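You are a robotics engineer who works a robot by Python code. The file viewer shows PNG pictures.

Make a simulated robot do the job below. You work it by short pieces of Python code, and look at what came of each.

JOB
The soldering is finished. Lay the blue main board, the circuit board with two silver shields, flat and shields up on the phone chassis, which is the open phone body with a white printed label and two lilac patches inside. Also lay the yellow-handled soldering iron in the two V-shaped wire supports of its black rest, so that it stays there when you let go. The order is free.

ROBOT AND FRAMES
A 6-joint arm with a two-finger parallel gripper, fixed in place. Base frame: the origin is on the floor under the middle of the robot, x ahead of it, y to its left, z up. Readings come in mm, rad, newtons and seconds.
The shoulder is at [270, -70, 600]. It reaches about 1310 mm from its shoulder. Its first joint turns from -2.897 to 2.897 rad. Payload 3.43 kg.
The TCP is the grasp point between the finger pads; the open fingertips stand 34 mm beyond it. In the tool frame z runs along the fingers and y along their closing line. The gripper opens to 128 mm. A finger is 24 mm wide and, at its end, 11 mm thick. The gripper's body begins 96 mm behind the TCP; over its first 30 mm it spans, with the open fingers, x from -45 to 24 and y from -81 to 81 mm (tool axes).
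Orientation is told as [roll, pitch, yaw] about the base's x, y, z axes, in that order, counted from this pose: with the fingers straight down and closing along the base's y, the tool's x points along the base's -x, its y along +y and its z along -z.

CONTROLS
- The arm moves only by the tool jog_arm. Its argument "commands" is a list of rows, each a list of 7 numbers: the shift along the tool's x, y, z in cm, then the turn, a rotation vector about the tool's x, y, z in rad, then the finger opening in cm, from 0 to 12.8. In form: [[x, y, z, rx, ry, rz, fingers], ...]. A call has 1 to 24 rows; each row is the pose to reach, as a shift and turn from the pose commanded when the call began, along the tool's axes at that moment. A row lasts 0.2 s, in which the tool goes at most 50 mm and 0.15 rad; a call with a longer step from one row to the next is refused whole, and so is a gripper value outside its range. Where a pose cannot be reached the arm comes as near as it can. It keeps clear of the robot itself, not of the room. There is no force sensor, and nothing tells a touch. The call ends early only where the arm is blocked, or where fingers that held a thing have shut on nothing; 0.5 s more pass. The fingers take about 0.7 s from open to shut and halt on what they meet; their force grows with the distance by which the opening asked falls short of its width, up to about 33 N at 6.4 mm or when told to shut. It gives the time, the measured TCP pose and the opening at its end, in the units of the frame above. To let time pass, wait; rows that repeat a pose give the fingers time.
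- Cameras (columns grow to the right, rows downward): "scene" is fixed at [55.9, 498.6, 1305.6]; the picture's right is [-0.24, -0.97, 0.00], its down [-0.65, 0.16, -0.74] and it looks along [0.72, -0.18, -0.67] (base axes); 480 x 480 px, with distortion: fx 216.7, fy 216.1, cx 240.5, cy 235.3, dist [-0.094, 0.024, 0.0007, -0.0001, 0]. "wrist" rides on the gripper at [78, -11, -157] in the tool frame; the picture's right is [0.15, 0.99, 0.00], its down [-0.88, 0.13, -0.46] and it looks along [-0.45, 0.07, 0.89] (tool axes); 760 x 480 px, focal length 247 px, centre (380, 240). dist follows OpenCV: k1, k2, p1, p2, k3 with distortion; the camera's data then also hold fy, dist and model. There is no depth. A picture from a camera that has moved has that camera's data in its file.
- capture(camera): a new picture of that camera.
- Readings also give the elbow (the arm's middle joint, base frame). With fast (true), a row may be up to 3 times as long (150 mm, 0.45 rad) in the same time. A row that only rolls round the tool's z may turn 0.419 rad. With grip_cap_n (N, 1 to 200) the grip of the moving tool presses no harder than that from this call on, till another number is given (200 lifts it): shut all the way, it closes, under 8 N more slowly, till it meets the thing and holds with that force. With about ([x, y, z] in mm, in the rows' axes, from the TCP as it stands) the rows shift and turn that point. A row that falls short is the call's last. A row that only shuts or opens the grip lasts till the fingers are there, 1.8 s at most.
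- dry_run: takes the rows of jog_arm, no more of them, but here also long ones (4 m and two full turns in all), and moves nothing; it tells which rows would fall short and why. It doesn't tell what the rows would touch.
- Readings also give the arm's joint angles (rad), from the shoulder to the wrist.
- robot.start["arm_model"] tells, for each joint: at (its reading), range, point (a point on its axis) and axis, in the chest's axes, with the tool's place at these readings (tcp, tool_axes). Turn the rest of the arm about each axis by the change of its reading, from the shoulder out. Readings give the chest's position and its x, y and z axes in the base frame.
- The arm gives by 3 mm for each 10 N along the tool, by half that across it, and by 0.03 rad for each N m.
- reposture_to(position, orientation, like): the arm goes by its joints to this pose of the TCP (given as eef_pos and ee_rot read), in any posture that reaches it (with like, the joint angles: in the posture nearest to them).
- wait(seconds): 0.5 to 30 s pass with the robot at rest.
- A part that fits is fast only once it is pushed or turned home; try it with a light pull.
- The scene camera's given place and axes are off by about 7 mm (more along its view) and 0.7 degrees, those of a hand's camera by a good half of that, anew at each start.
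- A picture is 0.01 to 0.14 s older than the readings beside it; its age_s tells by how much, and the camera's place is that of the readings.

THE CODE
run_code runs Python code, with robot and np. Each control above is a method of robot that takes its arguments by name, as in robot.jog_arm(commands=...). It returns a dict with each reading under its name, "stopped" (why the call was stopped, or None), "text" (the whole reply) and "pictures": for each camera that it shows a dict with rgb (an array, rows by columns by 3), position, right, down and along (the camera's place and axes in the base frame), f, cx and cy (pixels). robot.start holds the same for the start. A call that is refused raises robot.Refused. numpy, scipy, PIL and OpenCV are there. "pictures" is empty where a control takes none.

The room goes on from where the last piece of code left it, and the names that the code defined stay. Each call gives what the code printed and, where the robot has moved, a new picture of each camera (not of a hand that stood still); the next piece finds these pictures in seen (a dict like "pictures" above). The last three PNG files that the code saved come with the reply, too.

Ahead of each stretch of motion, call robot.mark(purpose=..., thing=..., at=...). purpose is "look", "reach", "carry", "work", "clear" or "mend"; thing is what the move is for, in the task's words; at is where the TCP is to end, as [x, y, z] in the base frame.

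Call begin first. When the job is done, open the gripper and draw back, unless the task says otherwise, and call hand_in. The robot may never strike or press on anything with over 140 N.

Request:
begin()

```text
The code runs in /workdir/runs/start0.
clock: 0.0
eef_pos: [557.0, 109.3, 1018.3]
ee_rot: [0.0, -0.001, 0.0]
gripper_width: 128.0
joint angles: [-0.571, -0.33, 0.0, 1.754, -0.002, 1.712, 0.571]
elbow: [150.1, -148.2, 1157.7]
chest position: [272.1, -0.5, 598.7]
chest axes: [[1.0, 0.0004, -0.0049], [-0.0004, 1.0, 0.0008], [0.0049, -0.0008, 1.0]]
at 0 s; pictures: scene, wrist
```

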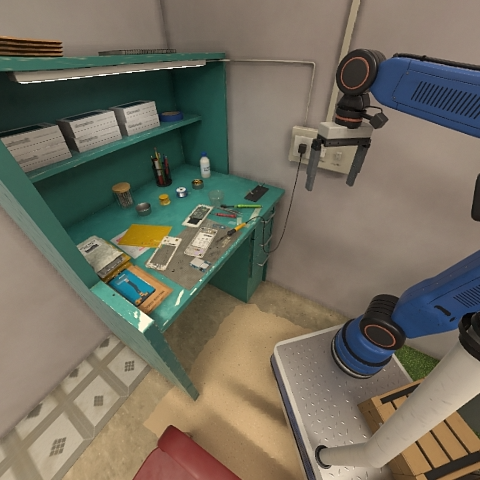

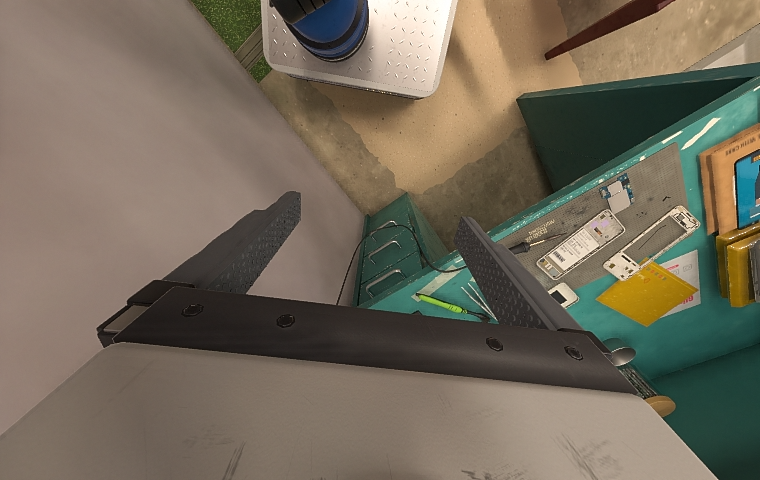

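```python
from PIL import Image
import cv2
s=robot.start
print(s.keys())
for k,v in s.items():
    if k not in('pictures',): print(k,v)
for c,p in s['pictures'].items():
    print(c,{k:v for k,v in p.items() if k!='rgb'})
def crop(p,x0,y0,x1,y1,sc,name):
    im=Image.fromarray(p['rgb'][y0:y1,x0:x1]).resize(((x1-x0)*sc,(y1-y0)*sc),Image.BICUBIC); im.save(name)
crop(s['pictures']['scene'],130,160,290,300,7,'a.png')
crop(s['pictures']['wrist'],480,140,720,340,5,'b.png')
```

```text
dict_keys(['stopped', 'text', 'clock', 'eef_pos', 'ee_rot', 'gripper_width', 'joint angles', 'elbow', 'chest position', 'chest axes', 'pictures', 'arm_model'])
stopped None
text clock: 0.0
eef_pos: [557.0, 109.3, 1018.3]
ee_rot: [0.0, -0.001, 0.0]
gripper_width: 128.0
joint angles: [-0.571, -0.33, 0.0, 1.754, -0.002, 1.712, 0.571]
elbow: [150.1, -148.2, 1157.7]
chest position: [272.1, -0.5, 598.7]
chest axes: [[1.0, 0.0004, -0.0049], [-0.0004, 1.0, 0.0008], [0.0049, -0.0008, 1.0]]
clock 0.0
eef_pos [557.0, 109.3, 1018.3]
ee_rot [0.0, -0.001, 0.0]
gripper_width 128.0
joint angles [-0.571, -0.33, 0.0, 1.754, -0.002, 1.712, 0.571]
elbow [150.1, -148.2, 1157.7]
chest position [272.1, -0.5, 598.7]
chest axes [[1.0, 0.0004, -0.0049], [-0.0004, 1.0, 0.0008], [0.0049, -0.0008, 1.0]]
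arm_model {'at': [-0.57072, -0.32934, 0.0, 1.75406, -0.00157, 1.71217, 0.56985], 'range': [[-2.86234, 2.86234], [-1.46608, 2.05949], [0.0, 0.0], [0.03491, 2.56563], [-2.86234, 2.86234], [-2.00713, 2.00713], [-3.00197, 3.00197]], 'point': [[-2.1, -69.6, -163.7], [-2.9, -69.5, 1.3], [-50.5, -99.4, 163.5], [-125.7, -146.1, 556.9], [-1.6, -66.2, 624.6], [274.2, 111.1, 674.0], [274.9, 111.1, 604.0]], 'axis': [[0.0049, -0.0008, -1.0], [-0.5403, 0.8415, -0.0033], [0.0, 0.0, 0.0], [-0.5403, 0.8415, -0.0033], [0.8318, 0.5346, 0.1492], [-0.5401, 0.8416, -0.0049], [0.0096, 0.0004, -1.0]], 'slides': [False, False, False, False, False, False, False], 'tcp': [276.6, 111.2, 423.0], 'tool_axes': [[-1.0, -0.0006, -0.0096], [-0.0006, 1.0, 0.0004], [0.0096, 0.0004, -1.0]]}
scene {'position': array([  55.9,  498.6, 1305.6]), 'right': array([-0.2368, -0.9716,  0.    ]), 'down': array([-0.6494,  0.1583, -0.7438]), 'along': array([ 0.7226, -0.1761, -0.6684]), 'f': 216.7, 'cx': 240.5, 'cy': 235.3, 'fy': 216.1, 'dist': array([-0.094 ,  0.024 ,  0.0007, -0.0001,  0.    ]), 'model': 'radial', 'age_s': 0.056}
wrist {'position': array([ 479.4,   98.8, 1175. ]), 'right': array([-0.1458,  0.9893,  0.    ]), 'down': array([0.8804, 0.1298, 0.4563]), 'along': array([ 0.4513,  0.0665, -0.8898]), 'f': 247.4, 'cx': 380.0, 'cy': 240.0, 'age_s': 0.04}
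at 0 s; pictures: a.png, b.png
```

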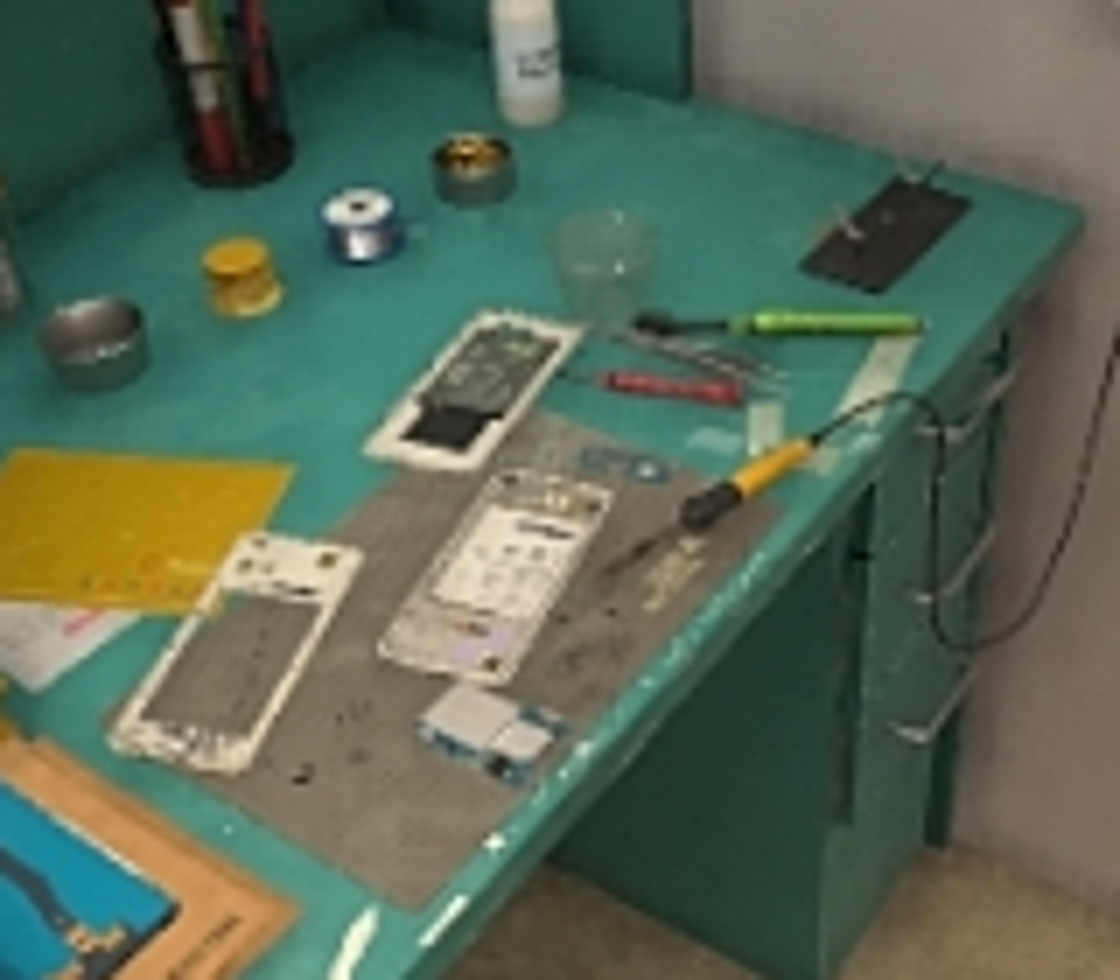

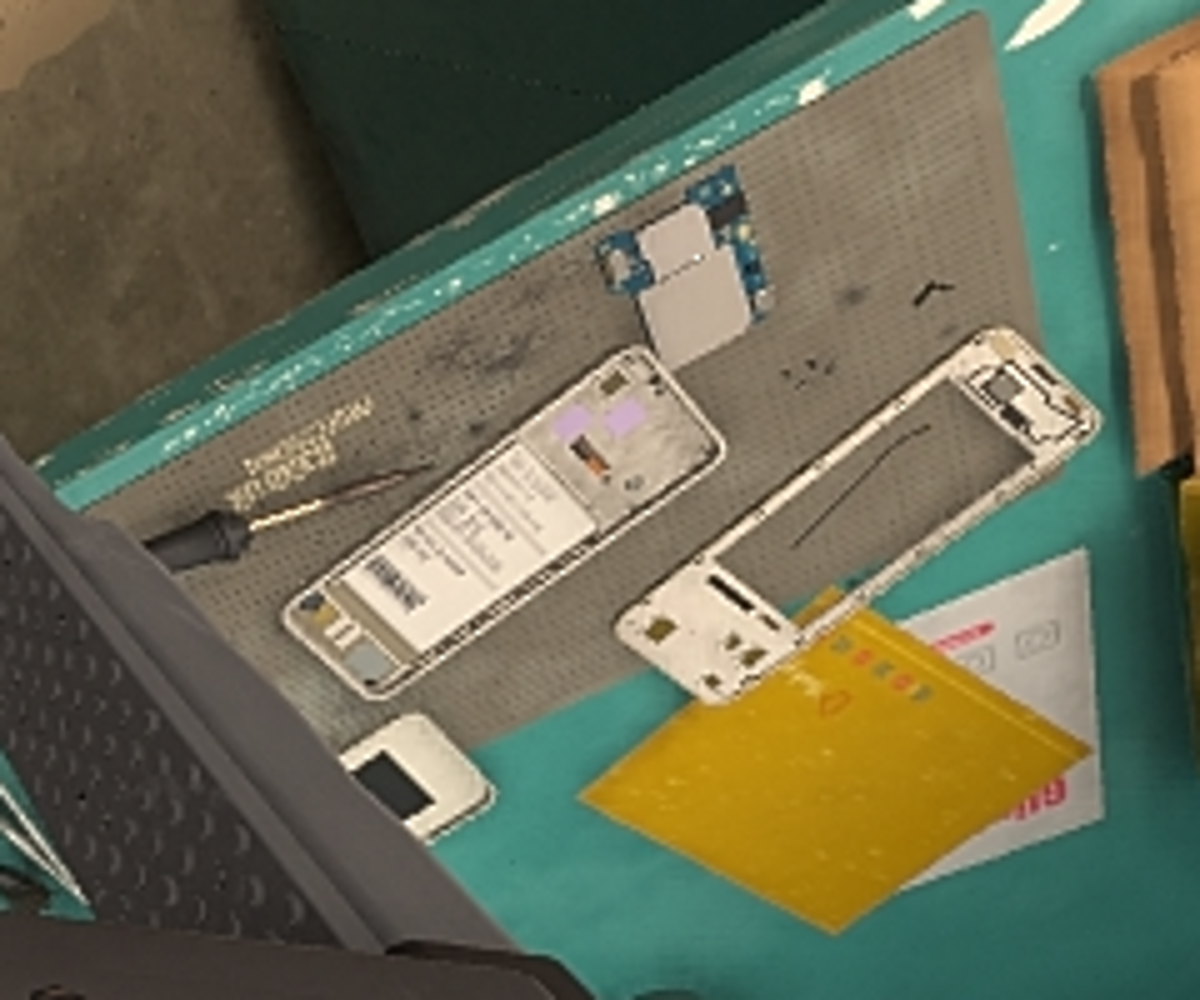

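```python
from scipy.spatial.transform import Rotation as Rot
def ray(p,u,v):
    fy=p.get('fy',p['f'])
    if 'dist' in p:
        K=np.array([[p['f'],0,p['cx']],[0,fy,p['cy']],[0,0,1.]])
        q=cv2.undistortPointsIter(np.array([[[u,v]]],float),K,np.array(p['dist'],float),None,None,(3,100,1e-9))[0,0]
    else: q=[(u-p['cx'])/p['f'],(v-p['cy'])/fy]
    d=q[0]*np.array(p['right'])+q[1]*np.array(p['down'])+np.array(p['along'])
    return np.array(p['position'],float),d/np.linalg.norm(d)
def proj(p,X):
    X=np.atleast_2d(X)-p['position']
    c=np.stack([X@p['right'],X@p['down'],X@p['along']],1)
    fy=p.get('fy',p['f'])
    K=np.array([[p['f'],0,p['cx']],[0,fy,p['cy']],[0,0,1.]])
    return cv2.projectPoints(c,np.zeros(3),np.zeros(3),K,np.array(p.get('dist',np.zeros(5)),float))[0][:,0]
def tri(obs):
    A=np.zeros((3,3));b=np.zeros(3);rs=[ray(*o) for o in obs]
    for o,d in rs:
        M=np.eye(3)-np.outer(d,d);A+=M;b+=M@o
    X=np.linalg.solve(A,b)
    return X,[round(np.linalg.norm(np.cross(X-o,d)),1) for o,d in rs]
def onz(p,u,v,z):
    o,d=ray(p,u,v);return o+d*(z-o[2])/d[2]
np.set_printoptions(precision=1,suppress=True)
S0=s['pictures']['scene'];W0=s['pictures']['wrist']
def uc(x,y,x0,y0,sc): return (x0+(x+.5)/sc-.5,y0+(y+.5)/sc-.5)
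pairs={'chTL':((507,688),(640,342)),'chTR':((378,655),(730,447)),'chBR':((500,466),(372,703)),'chBL':((616,488),(277,615)),
'frameA':((364,548),(610,627)),'frameB':((240,775),(995,322)),'frameC':((104,742),(1107,420)),'yel':((294,467),(580,797)),'matcorner':((418,912),(985,10)),'ironcollar':((690,520),(243,532)),'tip':((607,575),(435,466)),'shield':((460,683),(668,372))}
for k,(a,b) in pairs.items():
    print(k,*tri([(S0,*uc(*a,130,160,7)),(W0,*uc(*b,480,140,5))]))
crop(S0,235,175,285,215,20,'a.png')
crop(S0,0,0,480,480,2,'b.png')
```

```text
chTL [564.7 510.1 764.9] [np.float64(3.3), np.float64(3.3)]
chTR [599.5 568.8 763.9] [np.float64(0.9), np.float64(0.9)]
chBR [727.8 493.8 765.1] [np.float64(1.2), np.float64(1.2)]
chBL [691.  434.1 768.1] [np.float64(0.3), np.float64(0.3)]
frameA [680.4 571.9 762.4] [np.float64(0.7), np.float64(0.7)]
frameB [542.3 636.6 759.3] [np.float64(1.6), np.float64(1.6)]
frameC [570.6 698.2 764.2] [np.float64(0.3), np.float64(0.3)]
yel [763.6 609.3 759.7] [np.float64(0.1), np.float64(0.1)]
matcorner [449.1 561.5 759.5] [np.float64(2.7), np.float64(2.7)]
ironcollar [654.7 401.2 771.4] [np.float64(1.9), np.float64(1.9)]
tip [616.1 451.6 778.4] [np.float64(2.3), np.float64(2.3)]
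shield [575.5 531.6 761. ] [np.float64(2.1), np.float64(2.1)]
at 0 s; pictures: a.png, b.png
```

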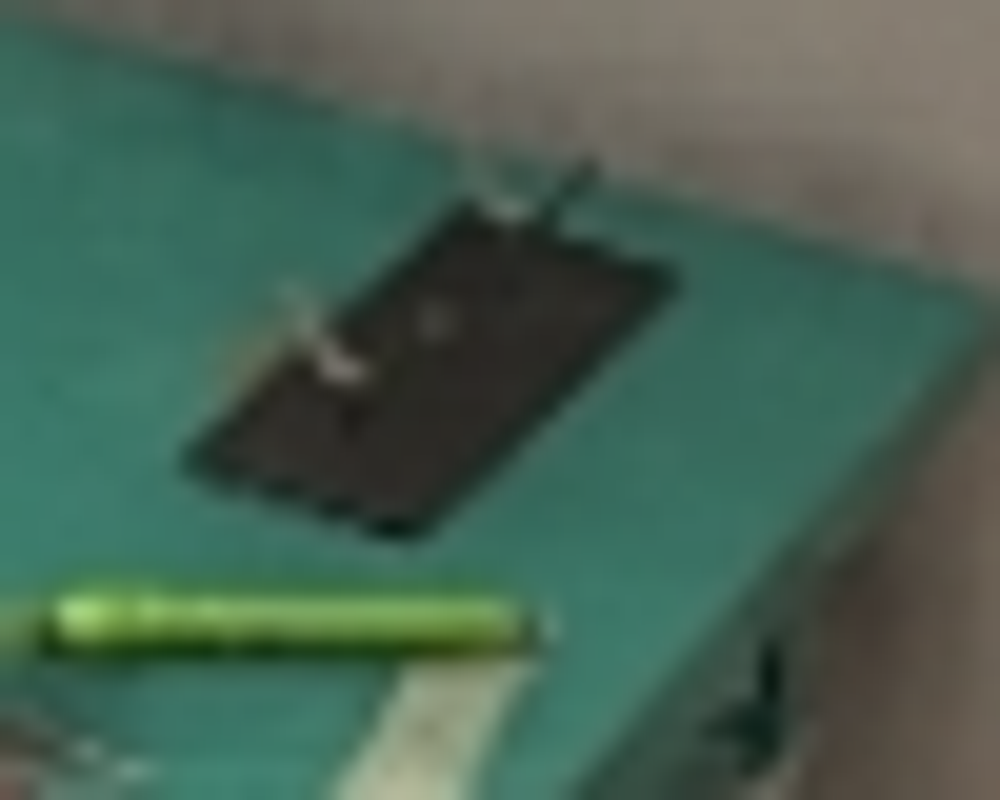

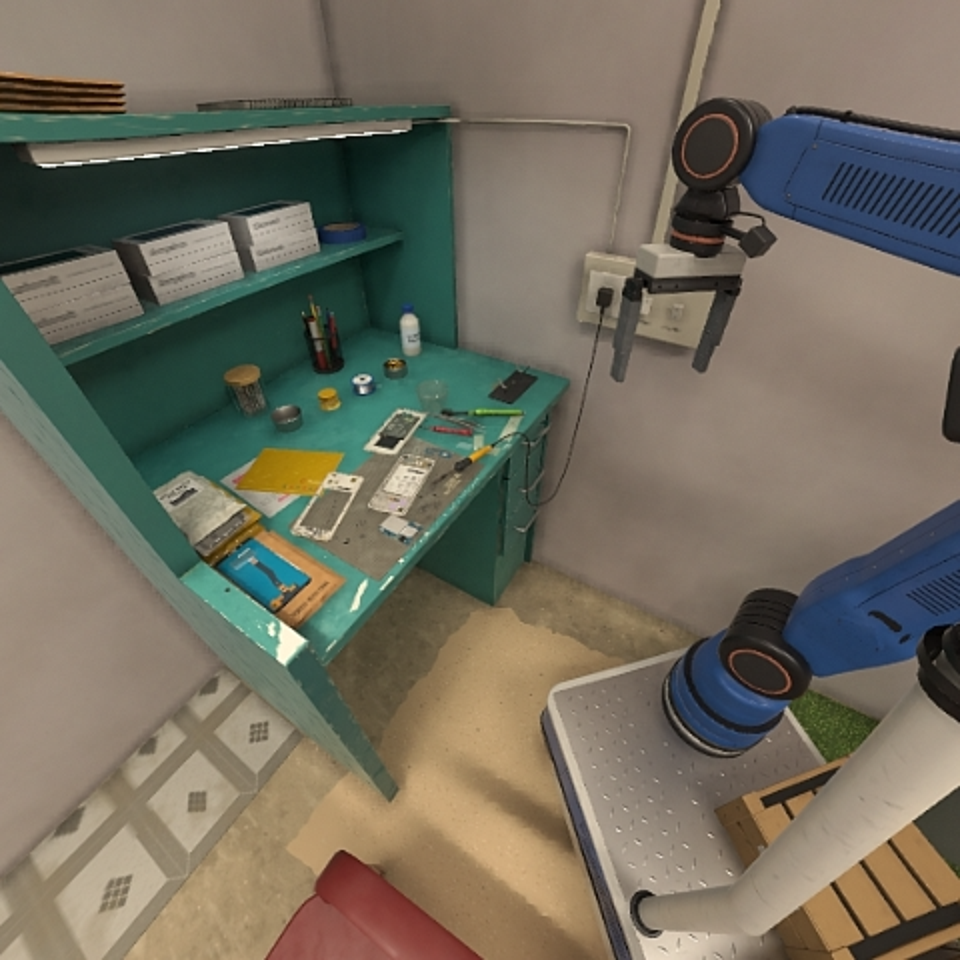

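```python
from PIL import ImageDraw
def ortho(p,x0,x1,y0,y1,z,sc,name=None,grid=50):
    # image right = +x, up = +y
    xs=np.arange(x0,x1,1/sc);ys=np.arange(y1,y0,-1/sc)
    X,Y=np.meshgrid(xs,ys)
    P=np.stack([X.ravel(),Y.ravel(),np.full(X.size,z)],1)
    Xc=P-p['position'];c=np.stack([Xc@p['right'],Xc@p['down'],Xc@p['along']],1)
    a=c[:,0]/c[:,2];b=c[:,1]/c[:,2]
    if 'dist' in p:
        k1,k2,p1,p2,k3=p['dist'];r=a*a+b*b;g=1+k1*r+k2*r*r
        a,b=a*g+2*p1*a*b+p2*(r+2*a*a),b*g+p1*(r+2*b*b)+2*p2*a*b
    u=(a*p['f']+p['cx']).reshape(X.shape).astype('f4');v=(b*p.get('fy',p['f'])+p['cy']).reshape(X.shape).astype('f4')
    im=Image.fromarray(cv2.remap(p['rgb'],u,v,cv2.INTER_CUBIC))
    d=ImageDraw.Draw(im,'RGBA')
    for x in range(int(np.ceil(x0/grid)*grid),int(x1),grid):
        d.line([((x-x0)*sc,0),((x-x0)*sc,im.size[1])],fill=(255,0,0,70));d.text(((x-x0)*sc+2,2),str(x),fill=(255,255,0))
    for y in range(int(np.ceil(y0/grid)*grid),int(y1),grid):
        d.line([(0,(y1-y)*sc),(im.size[0],(y1-y)*sc)],fill=(255,0,0,70));d.text((2,(y1-y)*sc+2),str(y),fill=(255,255,0))
    if name: im.save(name)
    return im
ortho(S0,400,1150,50,750,759,1.5,'a.png')
ortho(W0,450,800,330,650,761,3,'b.png')
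for uv in [(450,106),(458,346),(400,232),(60,365),(180,580),(0,112),(570,380),(325,660)]:
    print(uv,onz(S0,uv[0]/2,uv[1]/2,759))
```

```text
(450, 106) [-760042.9  140785.8     759. ]
(458, 346) [1173.2  292.9  759. ]
(400, 232) [2605.3  322.   759. ]
(60, 365) [1385.  1433.3  759. ]
(180, 580) [512.4 861.1 759. ]
(0, 112) [-79374.8 -42268.2    759. ]
(570, 380) [923.1  59.3 759. ]
(325, 660) [337.7 637.6 759. ]
at 0 s; pictures: a.png, b.png
```

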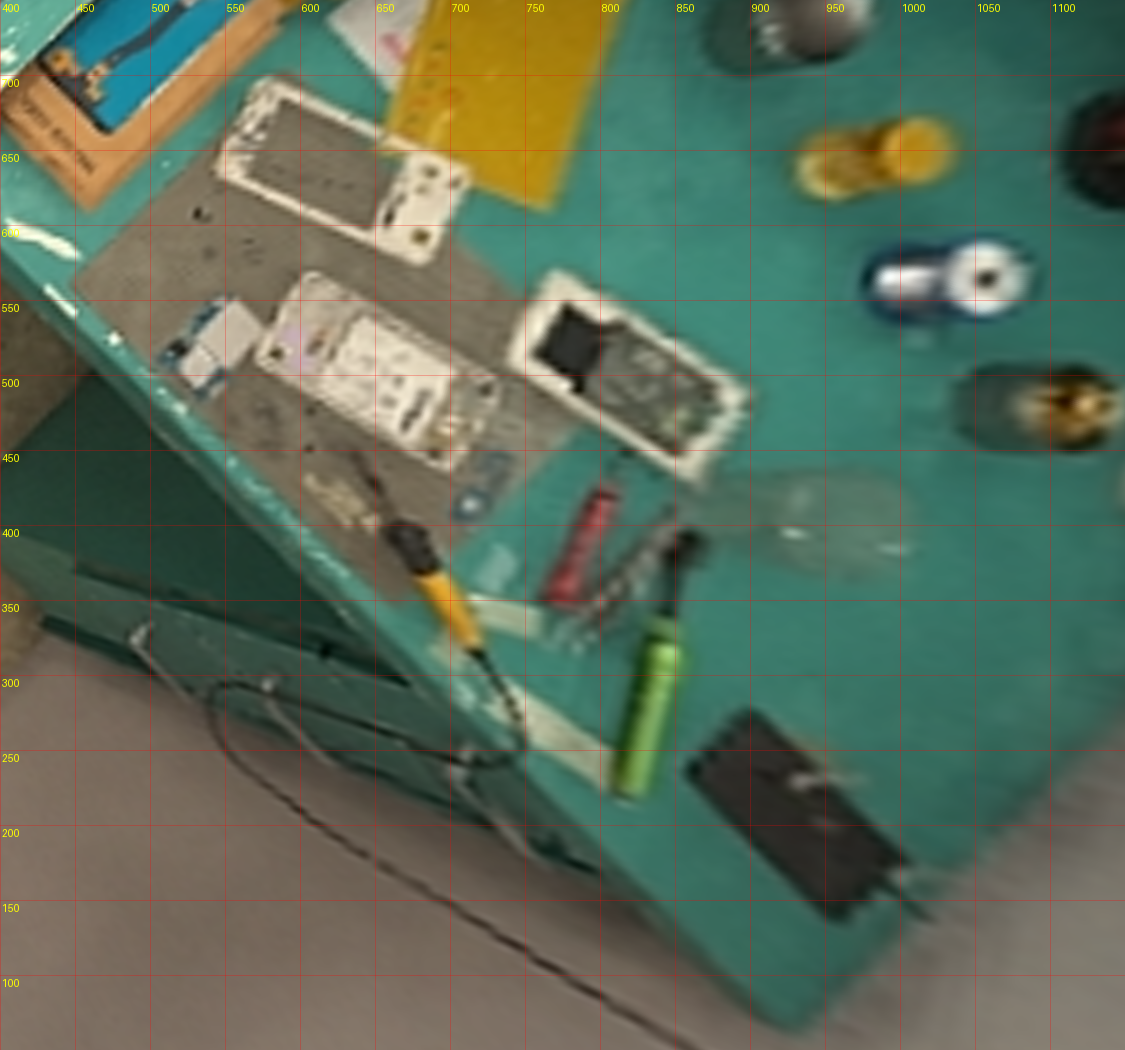

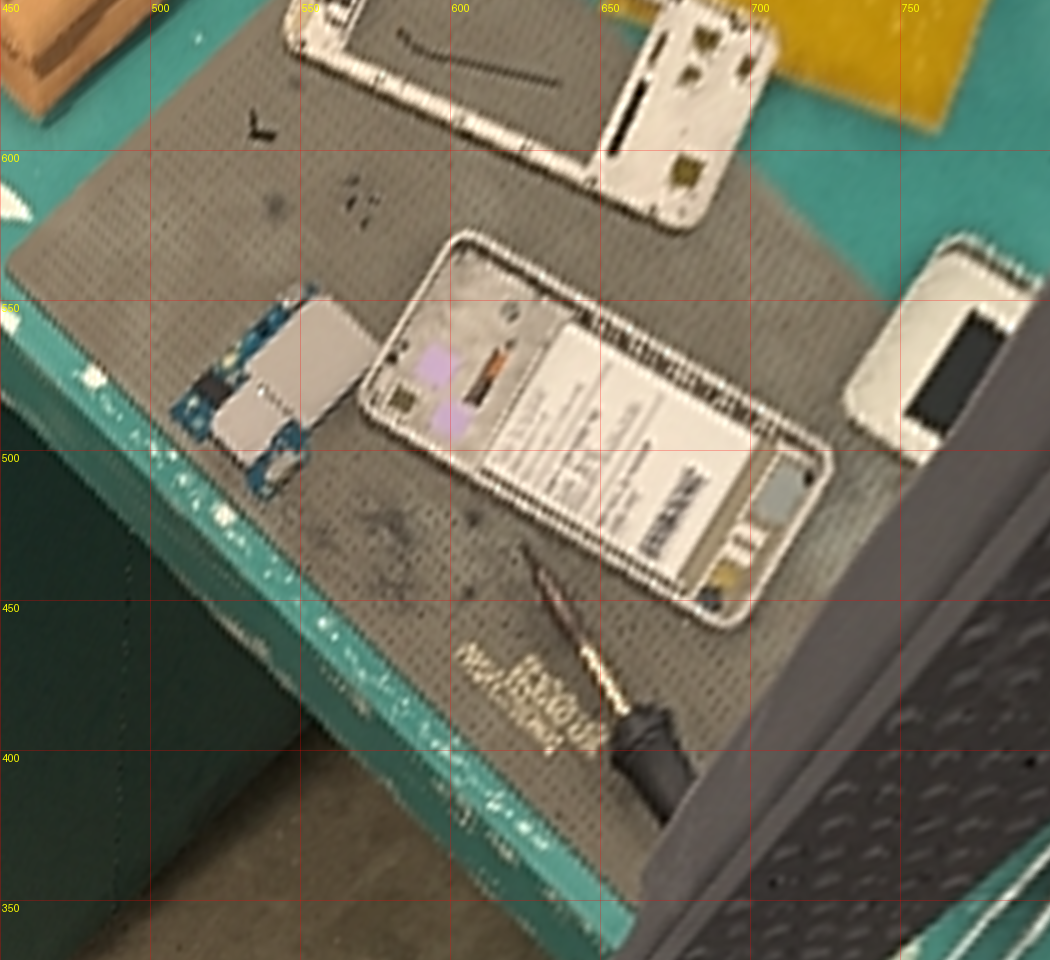

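```python
R0=np.diag([-1.,1,-1])
def Rof(rpy): return Rot.from_euler('xyz',rpy).as_matrix()@R0
cmd={'p':np.array(s['eef_pos'],float),'R':Rof(s['ee_rot']),'g':128.}
def mkrows(wps,g=None,vmax=40,wmax=0.12,nmin=2):
    # wps: list of (pos, R); smooth path through them
    from scipy.interpolate import PchipInterpolator
    P=[cmd['p']]+[np.array(w[0],float) for w in wps]
    V=[np.zeros(3)]+[Rot.from_matrix(cmd['R'].T@w[1]).as_rotvec() for w in wps]
    L=[0]
    for i in range(1,len(P)): L.append(L[-1]+max(np.linalg.norm(P[i]-P[i-1])/vmax,np.linalg.norm(V[i]-V[i-1])/wmax,1e-3))
    f=PchipInterpolator(L,np.hstack([P,V]))
    n=min(24,max(nmin,int(np.ceil(L[-1]*1.35))))
    t=np.arange(1,n+1)/n;a=0.25
    e=np.where(t<a,t*t/(2*a*(1-a)),np.where(t>1-a,1-(1-t)**2/(2*a*(1-a)),(t-a/2)/(1-a)))
    g=cmd['g'] if g is None else g
    rows=[]
    for ei,ti in zip(e,t):
        q=f(ei*L[-1])
        rows.append([float(x) for x in [*(cmd['R'].T@(q[:3]-cmd['p'])/10),*q[3:],(cmd['g']+(g-cmd['g'])*min(1,ti*1.5))/10]])
    return rows,g
log=[]
def go(wps,g=None,dry=False,vmax=40,wmax=0.12,nmin=2,**kw):
    rows,g=mkrows(wps,g,vmax,wmax,nmin)
    if dry:
        print(len(rows),robot.dry_run(commands=rows)['text']);return
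    r=robot.jog_arm(commands=rows,**kw)
    cmd.update(p=np.array(wps[-1][0],float),R=wps[-1][1],g=g)
    print(r['text']);print('cmd',cmd['p'])
    log.append(r);return r
def Y(deg): return Rof([0,0,np.radians(deg)])
w=[((538,490,930),Y(47))]
go(w,60,dry=True)
robot.mark(purpose='reach',thing='blue main board',at=[538,490,930])
r=go(w,60)
```

```text
14 every row is in reach
clock: 3.9
eef_pos: [536.3, 492.2, 932.5]
ee_rot: [0.003, -0.002, 0.818]
gripper_width: 59.1
joint angles: [-1.136, 0.15, 0.0, 1.457, -0.003, 1.531, 0.318]
elbow: [322.9, 45.5, 1161.5]
joints allow a turn about the tool's z of: [2.618, -3.316]
chest position: [272.1, -0.2, 598.6]
chest axes: [[1.0, 0.0001, -0.0051], [-0.0001, 1.0, 0.0], [0.0051, 0.0, 1.0]]
cmd [538. 490. 930.]
at 4 s; pictures: scene, wrist
```

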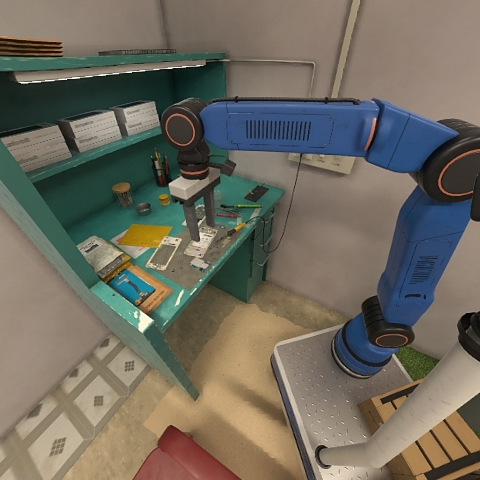

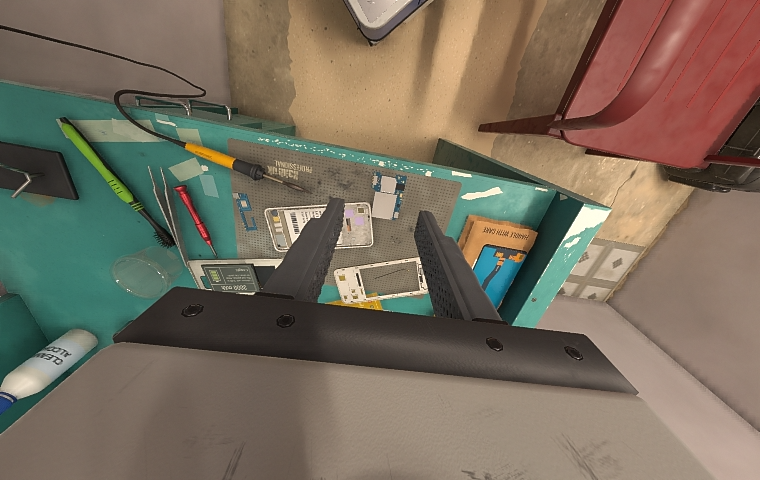

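```python
W1=seen['wrist'];S1=seen['scene']
print({k:v for k,v in W1.items() if k!='rgb'})
crop(W1,310,155,450,255,8,'a.png')
ortho(W1,450,800,280,650,761,3,'b.png')
crop(W1,0,80,320,260,4,'c.png')
```

```text
{'position': array([ 492. ,  427.5, 1089.6]), 'right': array([-0.8,  0.6,  0. ]), 'down': array([0.5, 0.7, 0.5]), 'along': array([ 0.3,  0.4, -0.9]), 'f': 247.4, 'cx': 380.0, 'cy': 240.0, 'age_s': 0.045}
at 4 s; pictures: a.png, b.png, c.png
```

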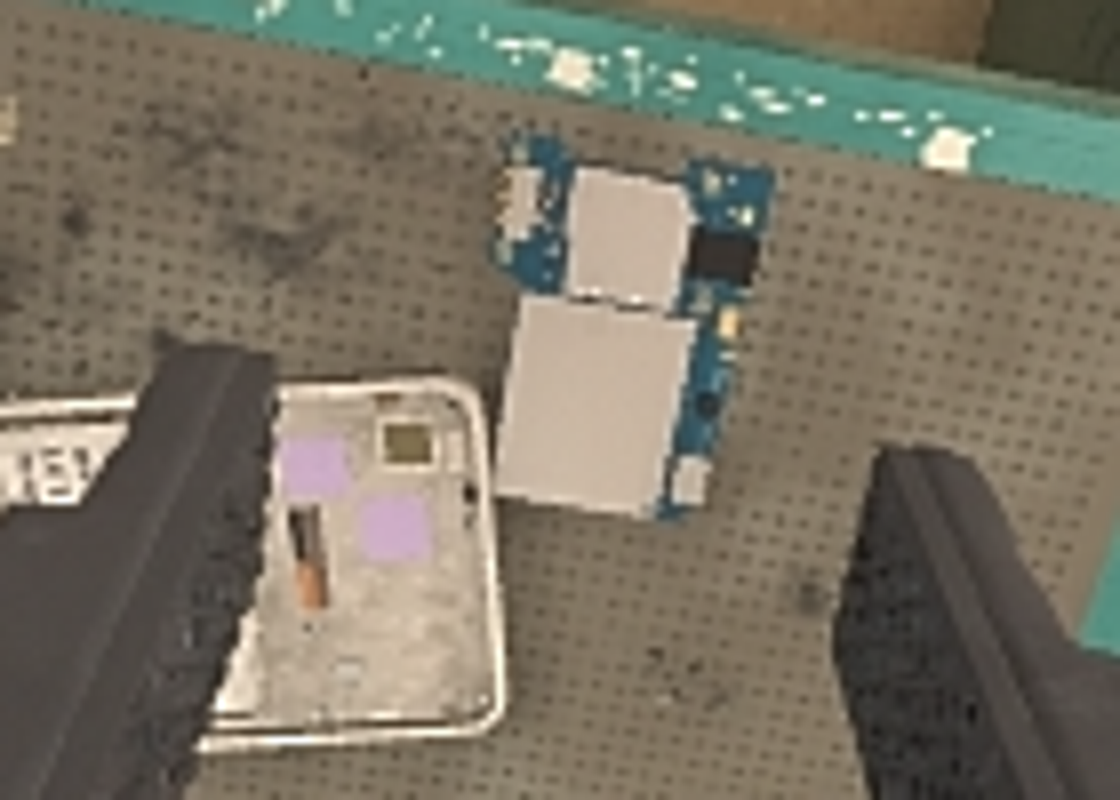

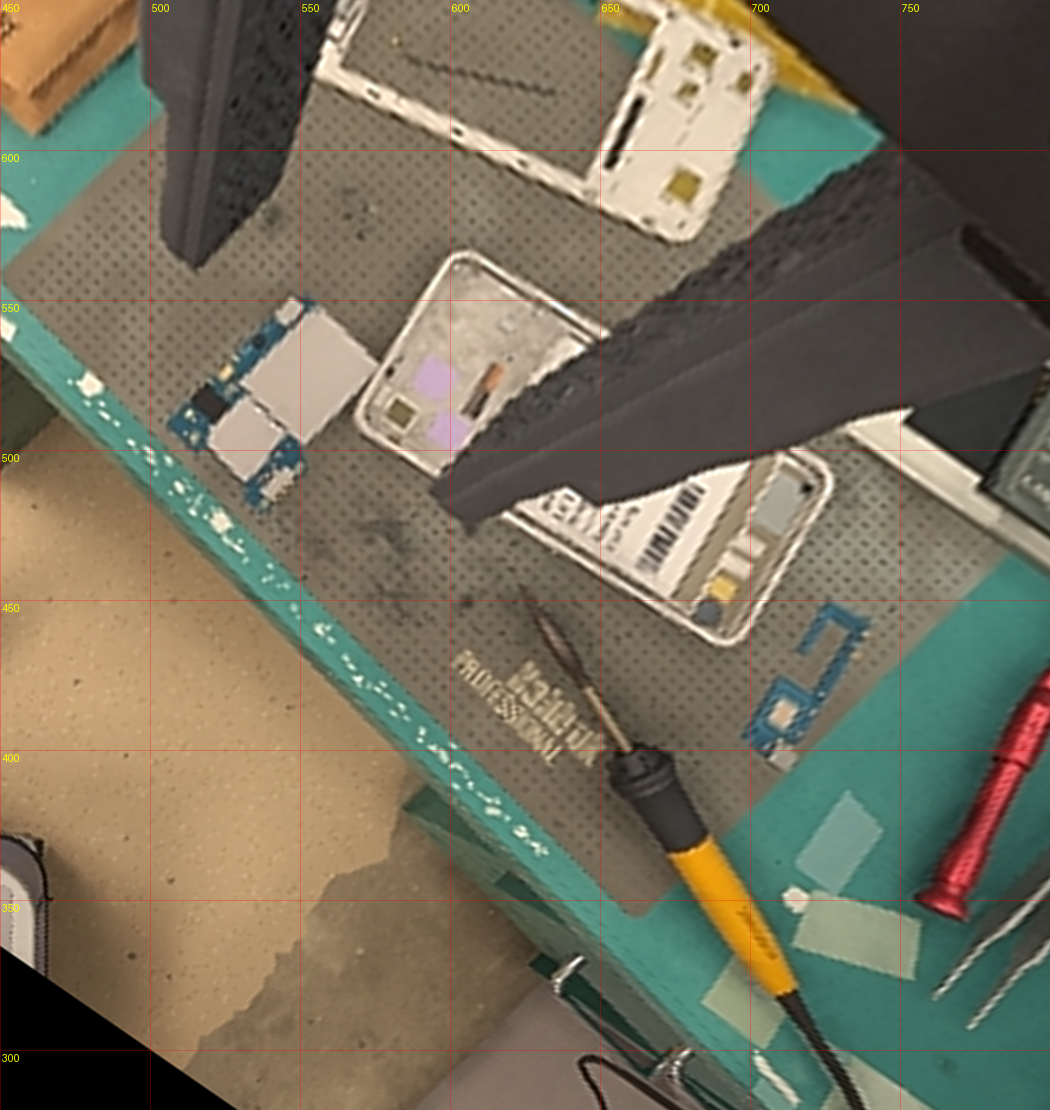

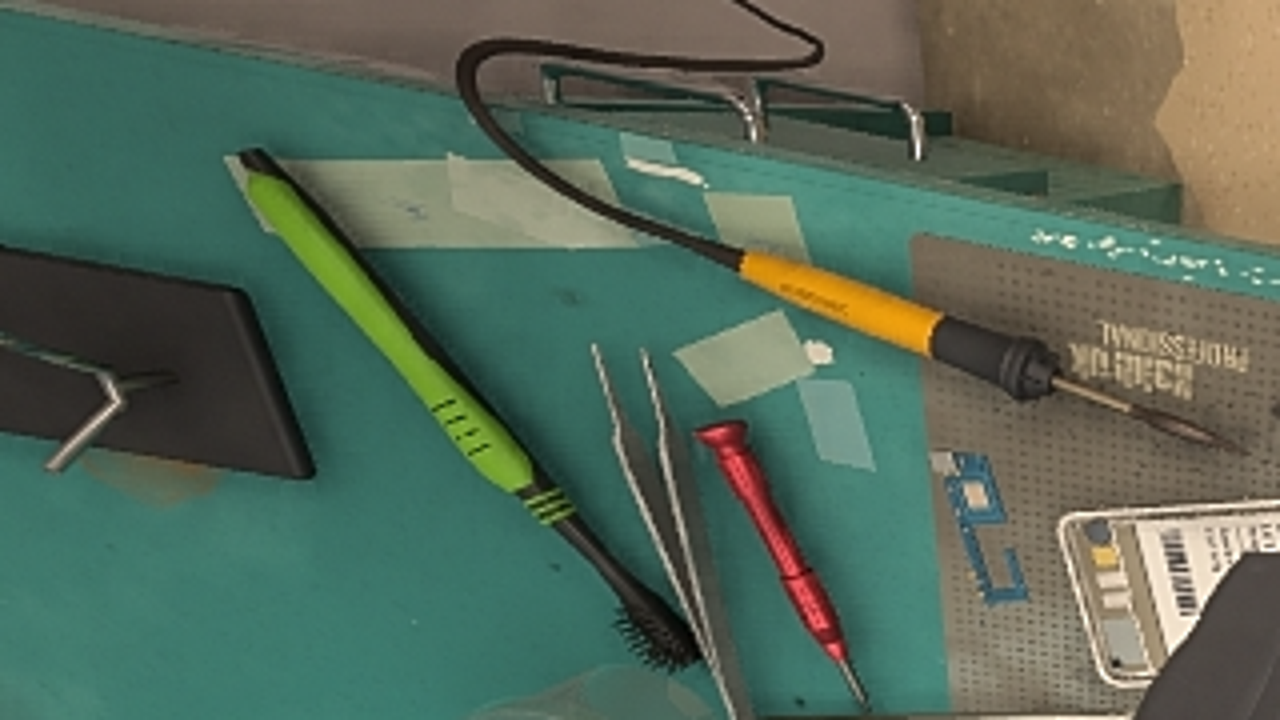

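```python
np.set_printoptions(precision=3,suppress=True)
crop(W0,530,200,635,290,11,'a.png')
crop(W1,258,190,382,260,10,'b.png')
```

```text
at 4 s; pictures: a.png, b.png
```

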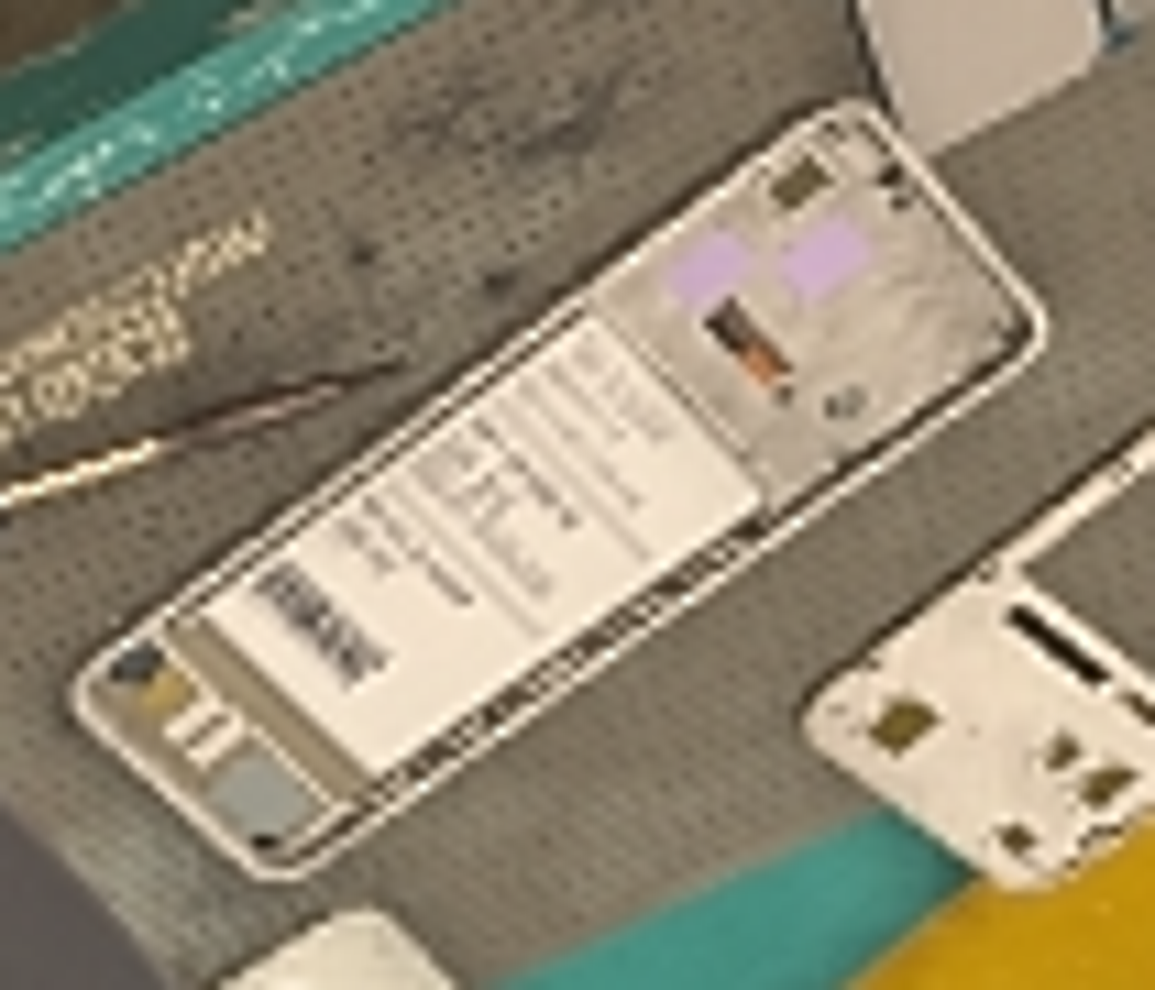

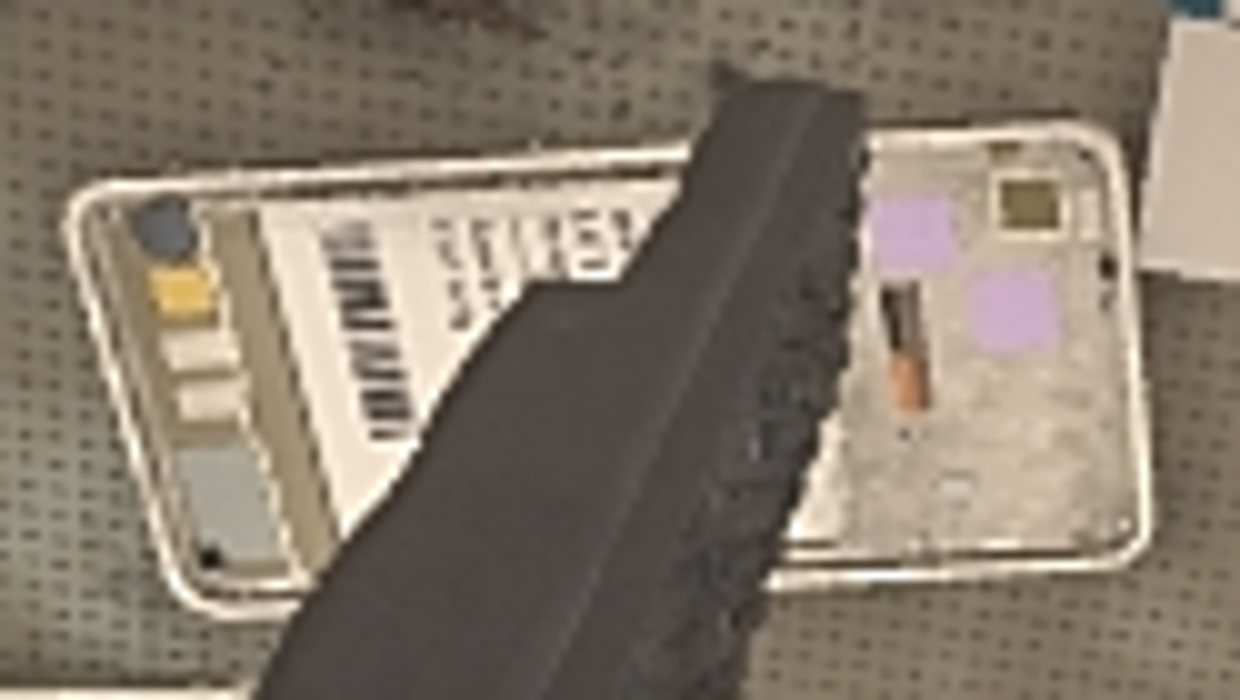

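```python
def rebase(r):
    cmd['p']=np.array(r['eef_pos'],float);cmd['R']=Rof(r['ee_rot'])
r1=r
rebase(r)
robot.mark(purpose='reach',thing='blue main board',at=[533,504,825])
r2=go([((533,504,825),Y(43.5))],58)
```

```text
clock: 5.1
eef_pos: [530.3, 501.3, 823.6]
ee_rot: [-0.003, 0.005, 0.76]
gripper_width: 59.1
joint angles: [-1.15, 0.175, 0.0, 1.651, -0.005, 1.319, 0.391]
elbow: [327.2, 61.5, 1156.1]
joints allow a turn about the tool's z of: [2.618, -3.316]
chest position: [272.1, -0.2, 598.6]
chest axes: [[1.0, -0.0001, -0.0051], [0.0001, 1.0, 0.0], [0.0051, 0.0, 1.0]]
cmd [533. 504. 825.]
at 5 s; pictures: scene, wrist
```

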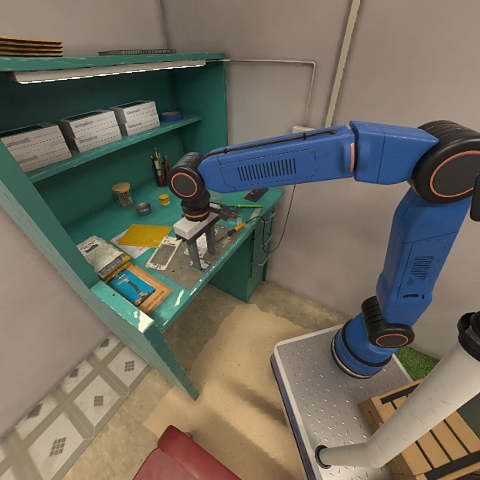

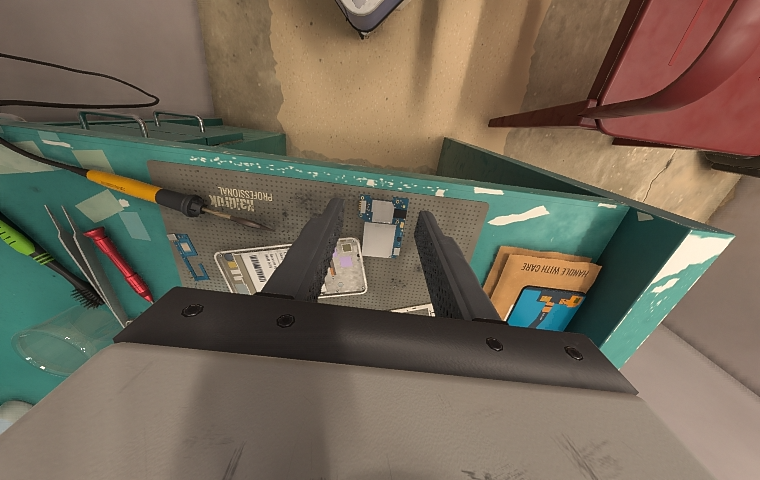

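```python
W2=seen['wrist'];S2=seen['scene']
reads=[s,r1,r2];Ws=[W0,W1,W2]
for rd,W in zip(reads,Ws):
    R=Rof(rd['ee_rot']);print(R.T@(W['position']-rd['eef_pos']),R.T@W['right'],R.T@W['along'])
crop(W2,310,180,450,280,8,'a.png')
ims=[ortho(W,380,860,220,720,759,1.2) for W in Ws]
big=Image.new('RGB',(ims[0].size[0]*3,ims[0].size[1]))
for i,im in enumerate(ims): big.paste(im,(i*im.size[0],0))
big.save('b.png')
crop(S2,160,210,240,290,12,'c.png')
```

```text
[  77.443  -10.5   -156.778] [ 0.146  0.989 -0.   ] [-0.45   0.067  0.89 ]
[  77.19   -11.433 -157.29 ] [0.147 0.989 0.001] [-0.451  0.066  0.89 ]
[  77.865  -12.187 -155.877] [ 0.148  0.989 -0.001] [-0.451  0.068  0.89 ]
at 5 s; pictures: a.png, b.png, c.png
```

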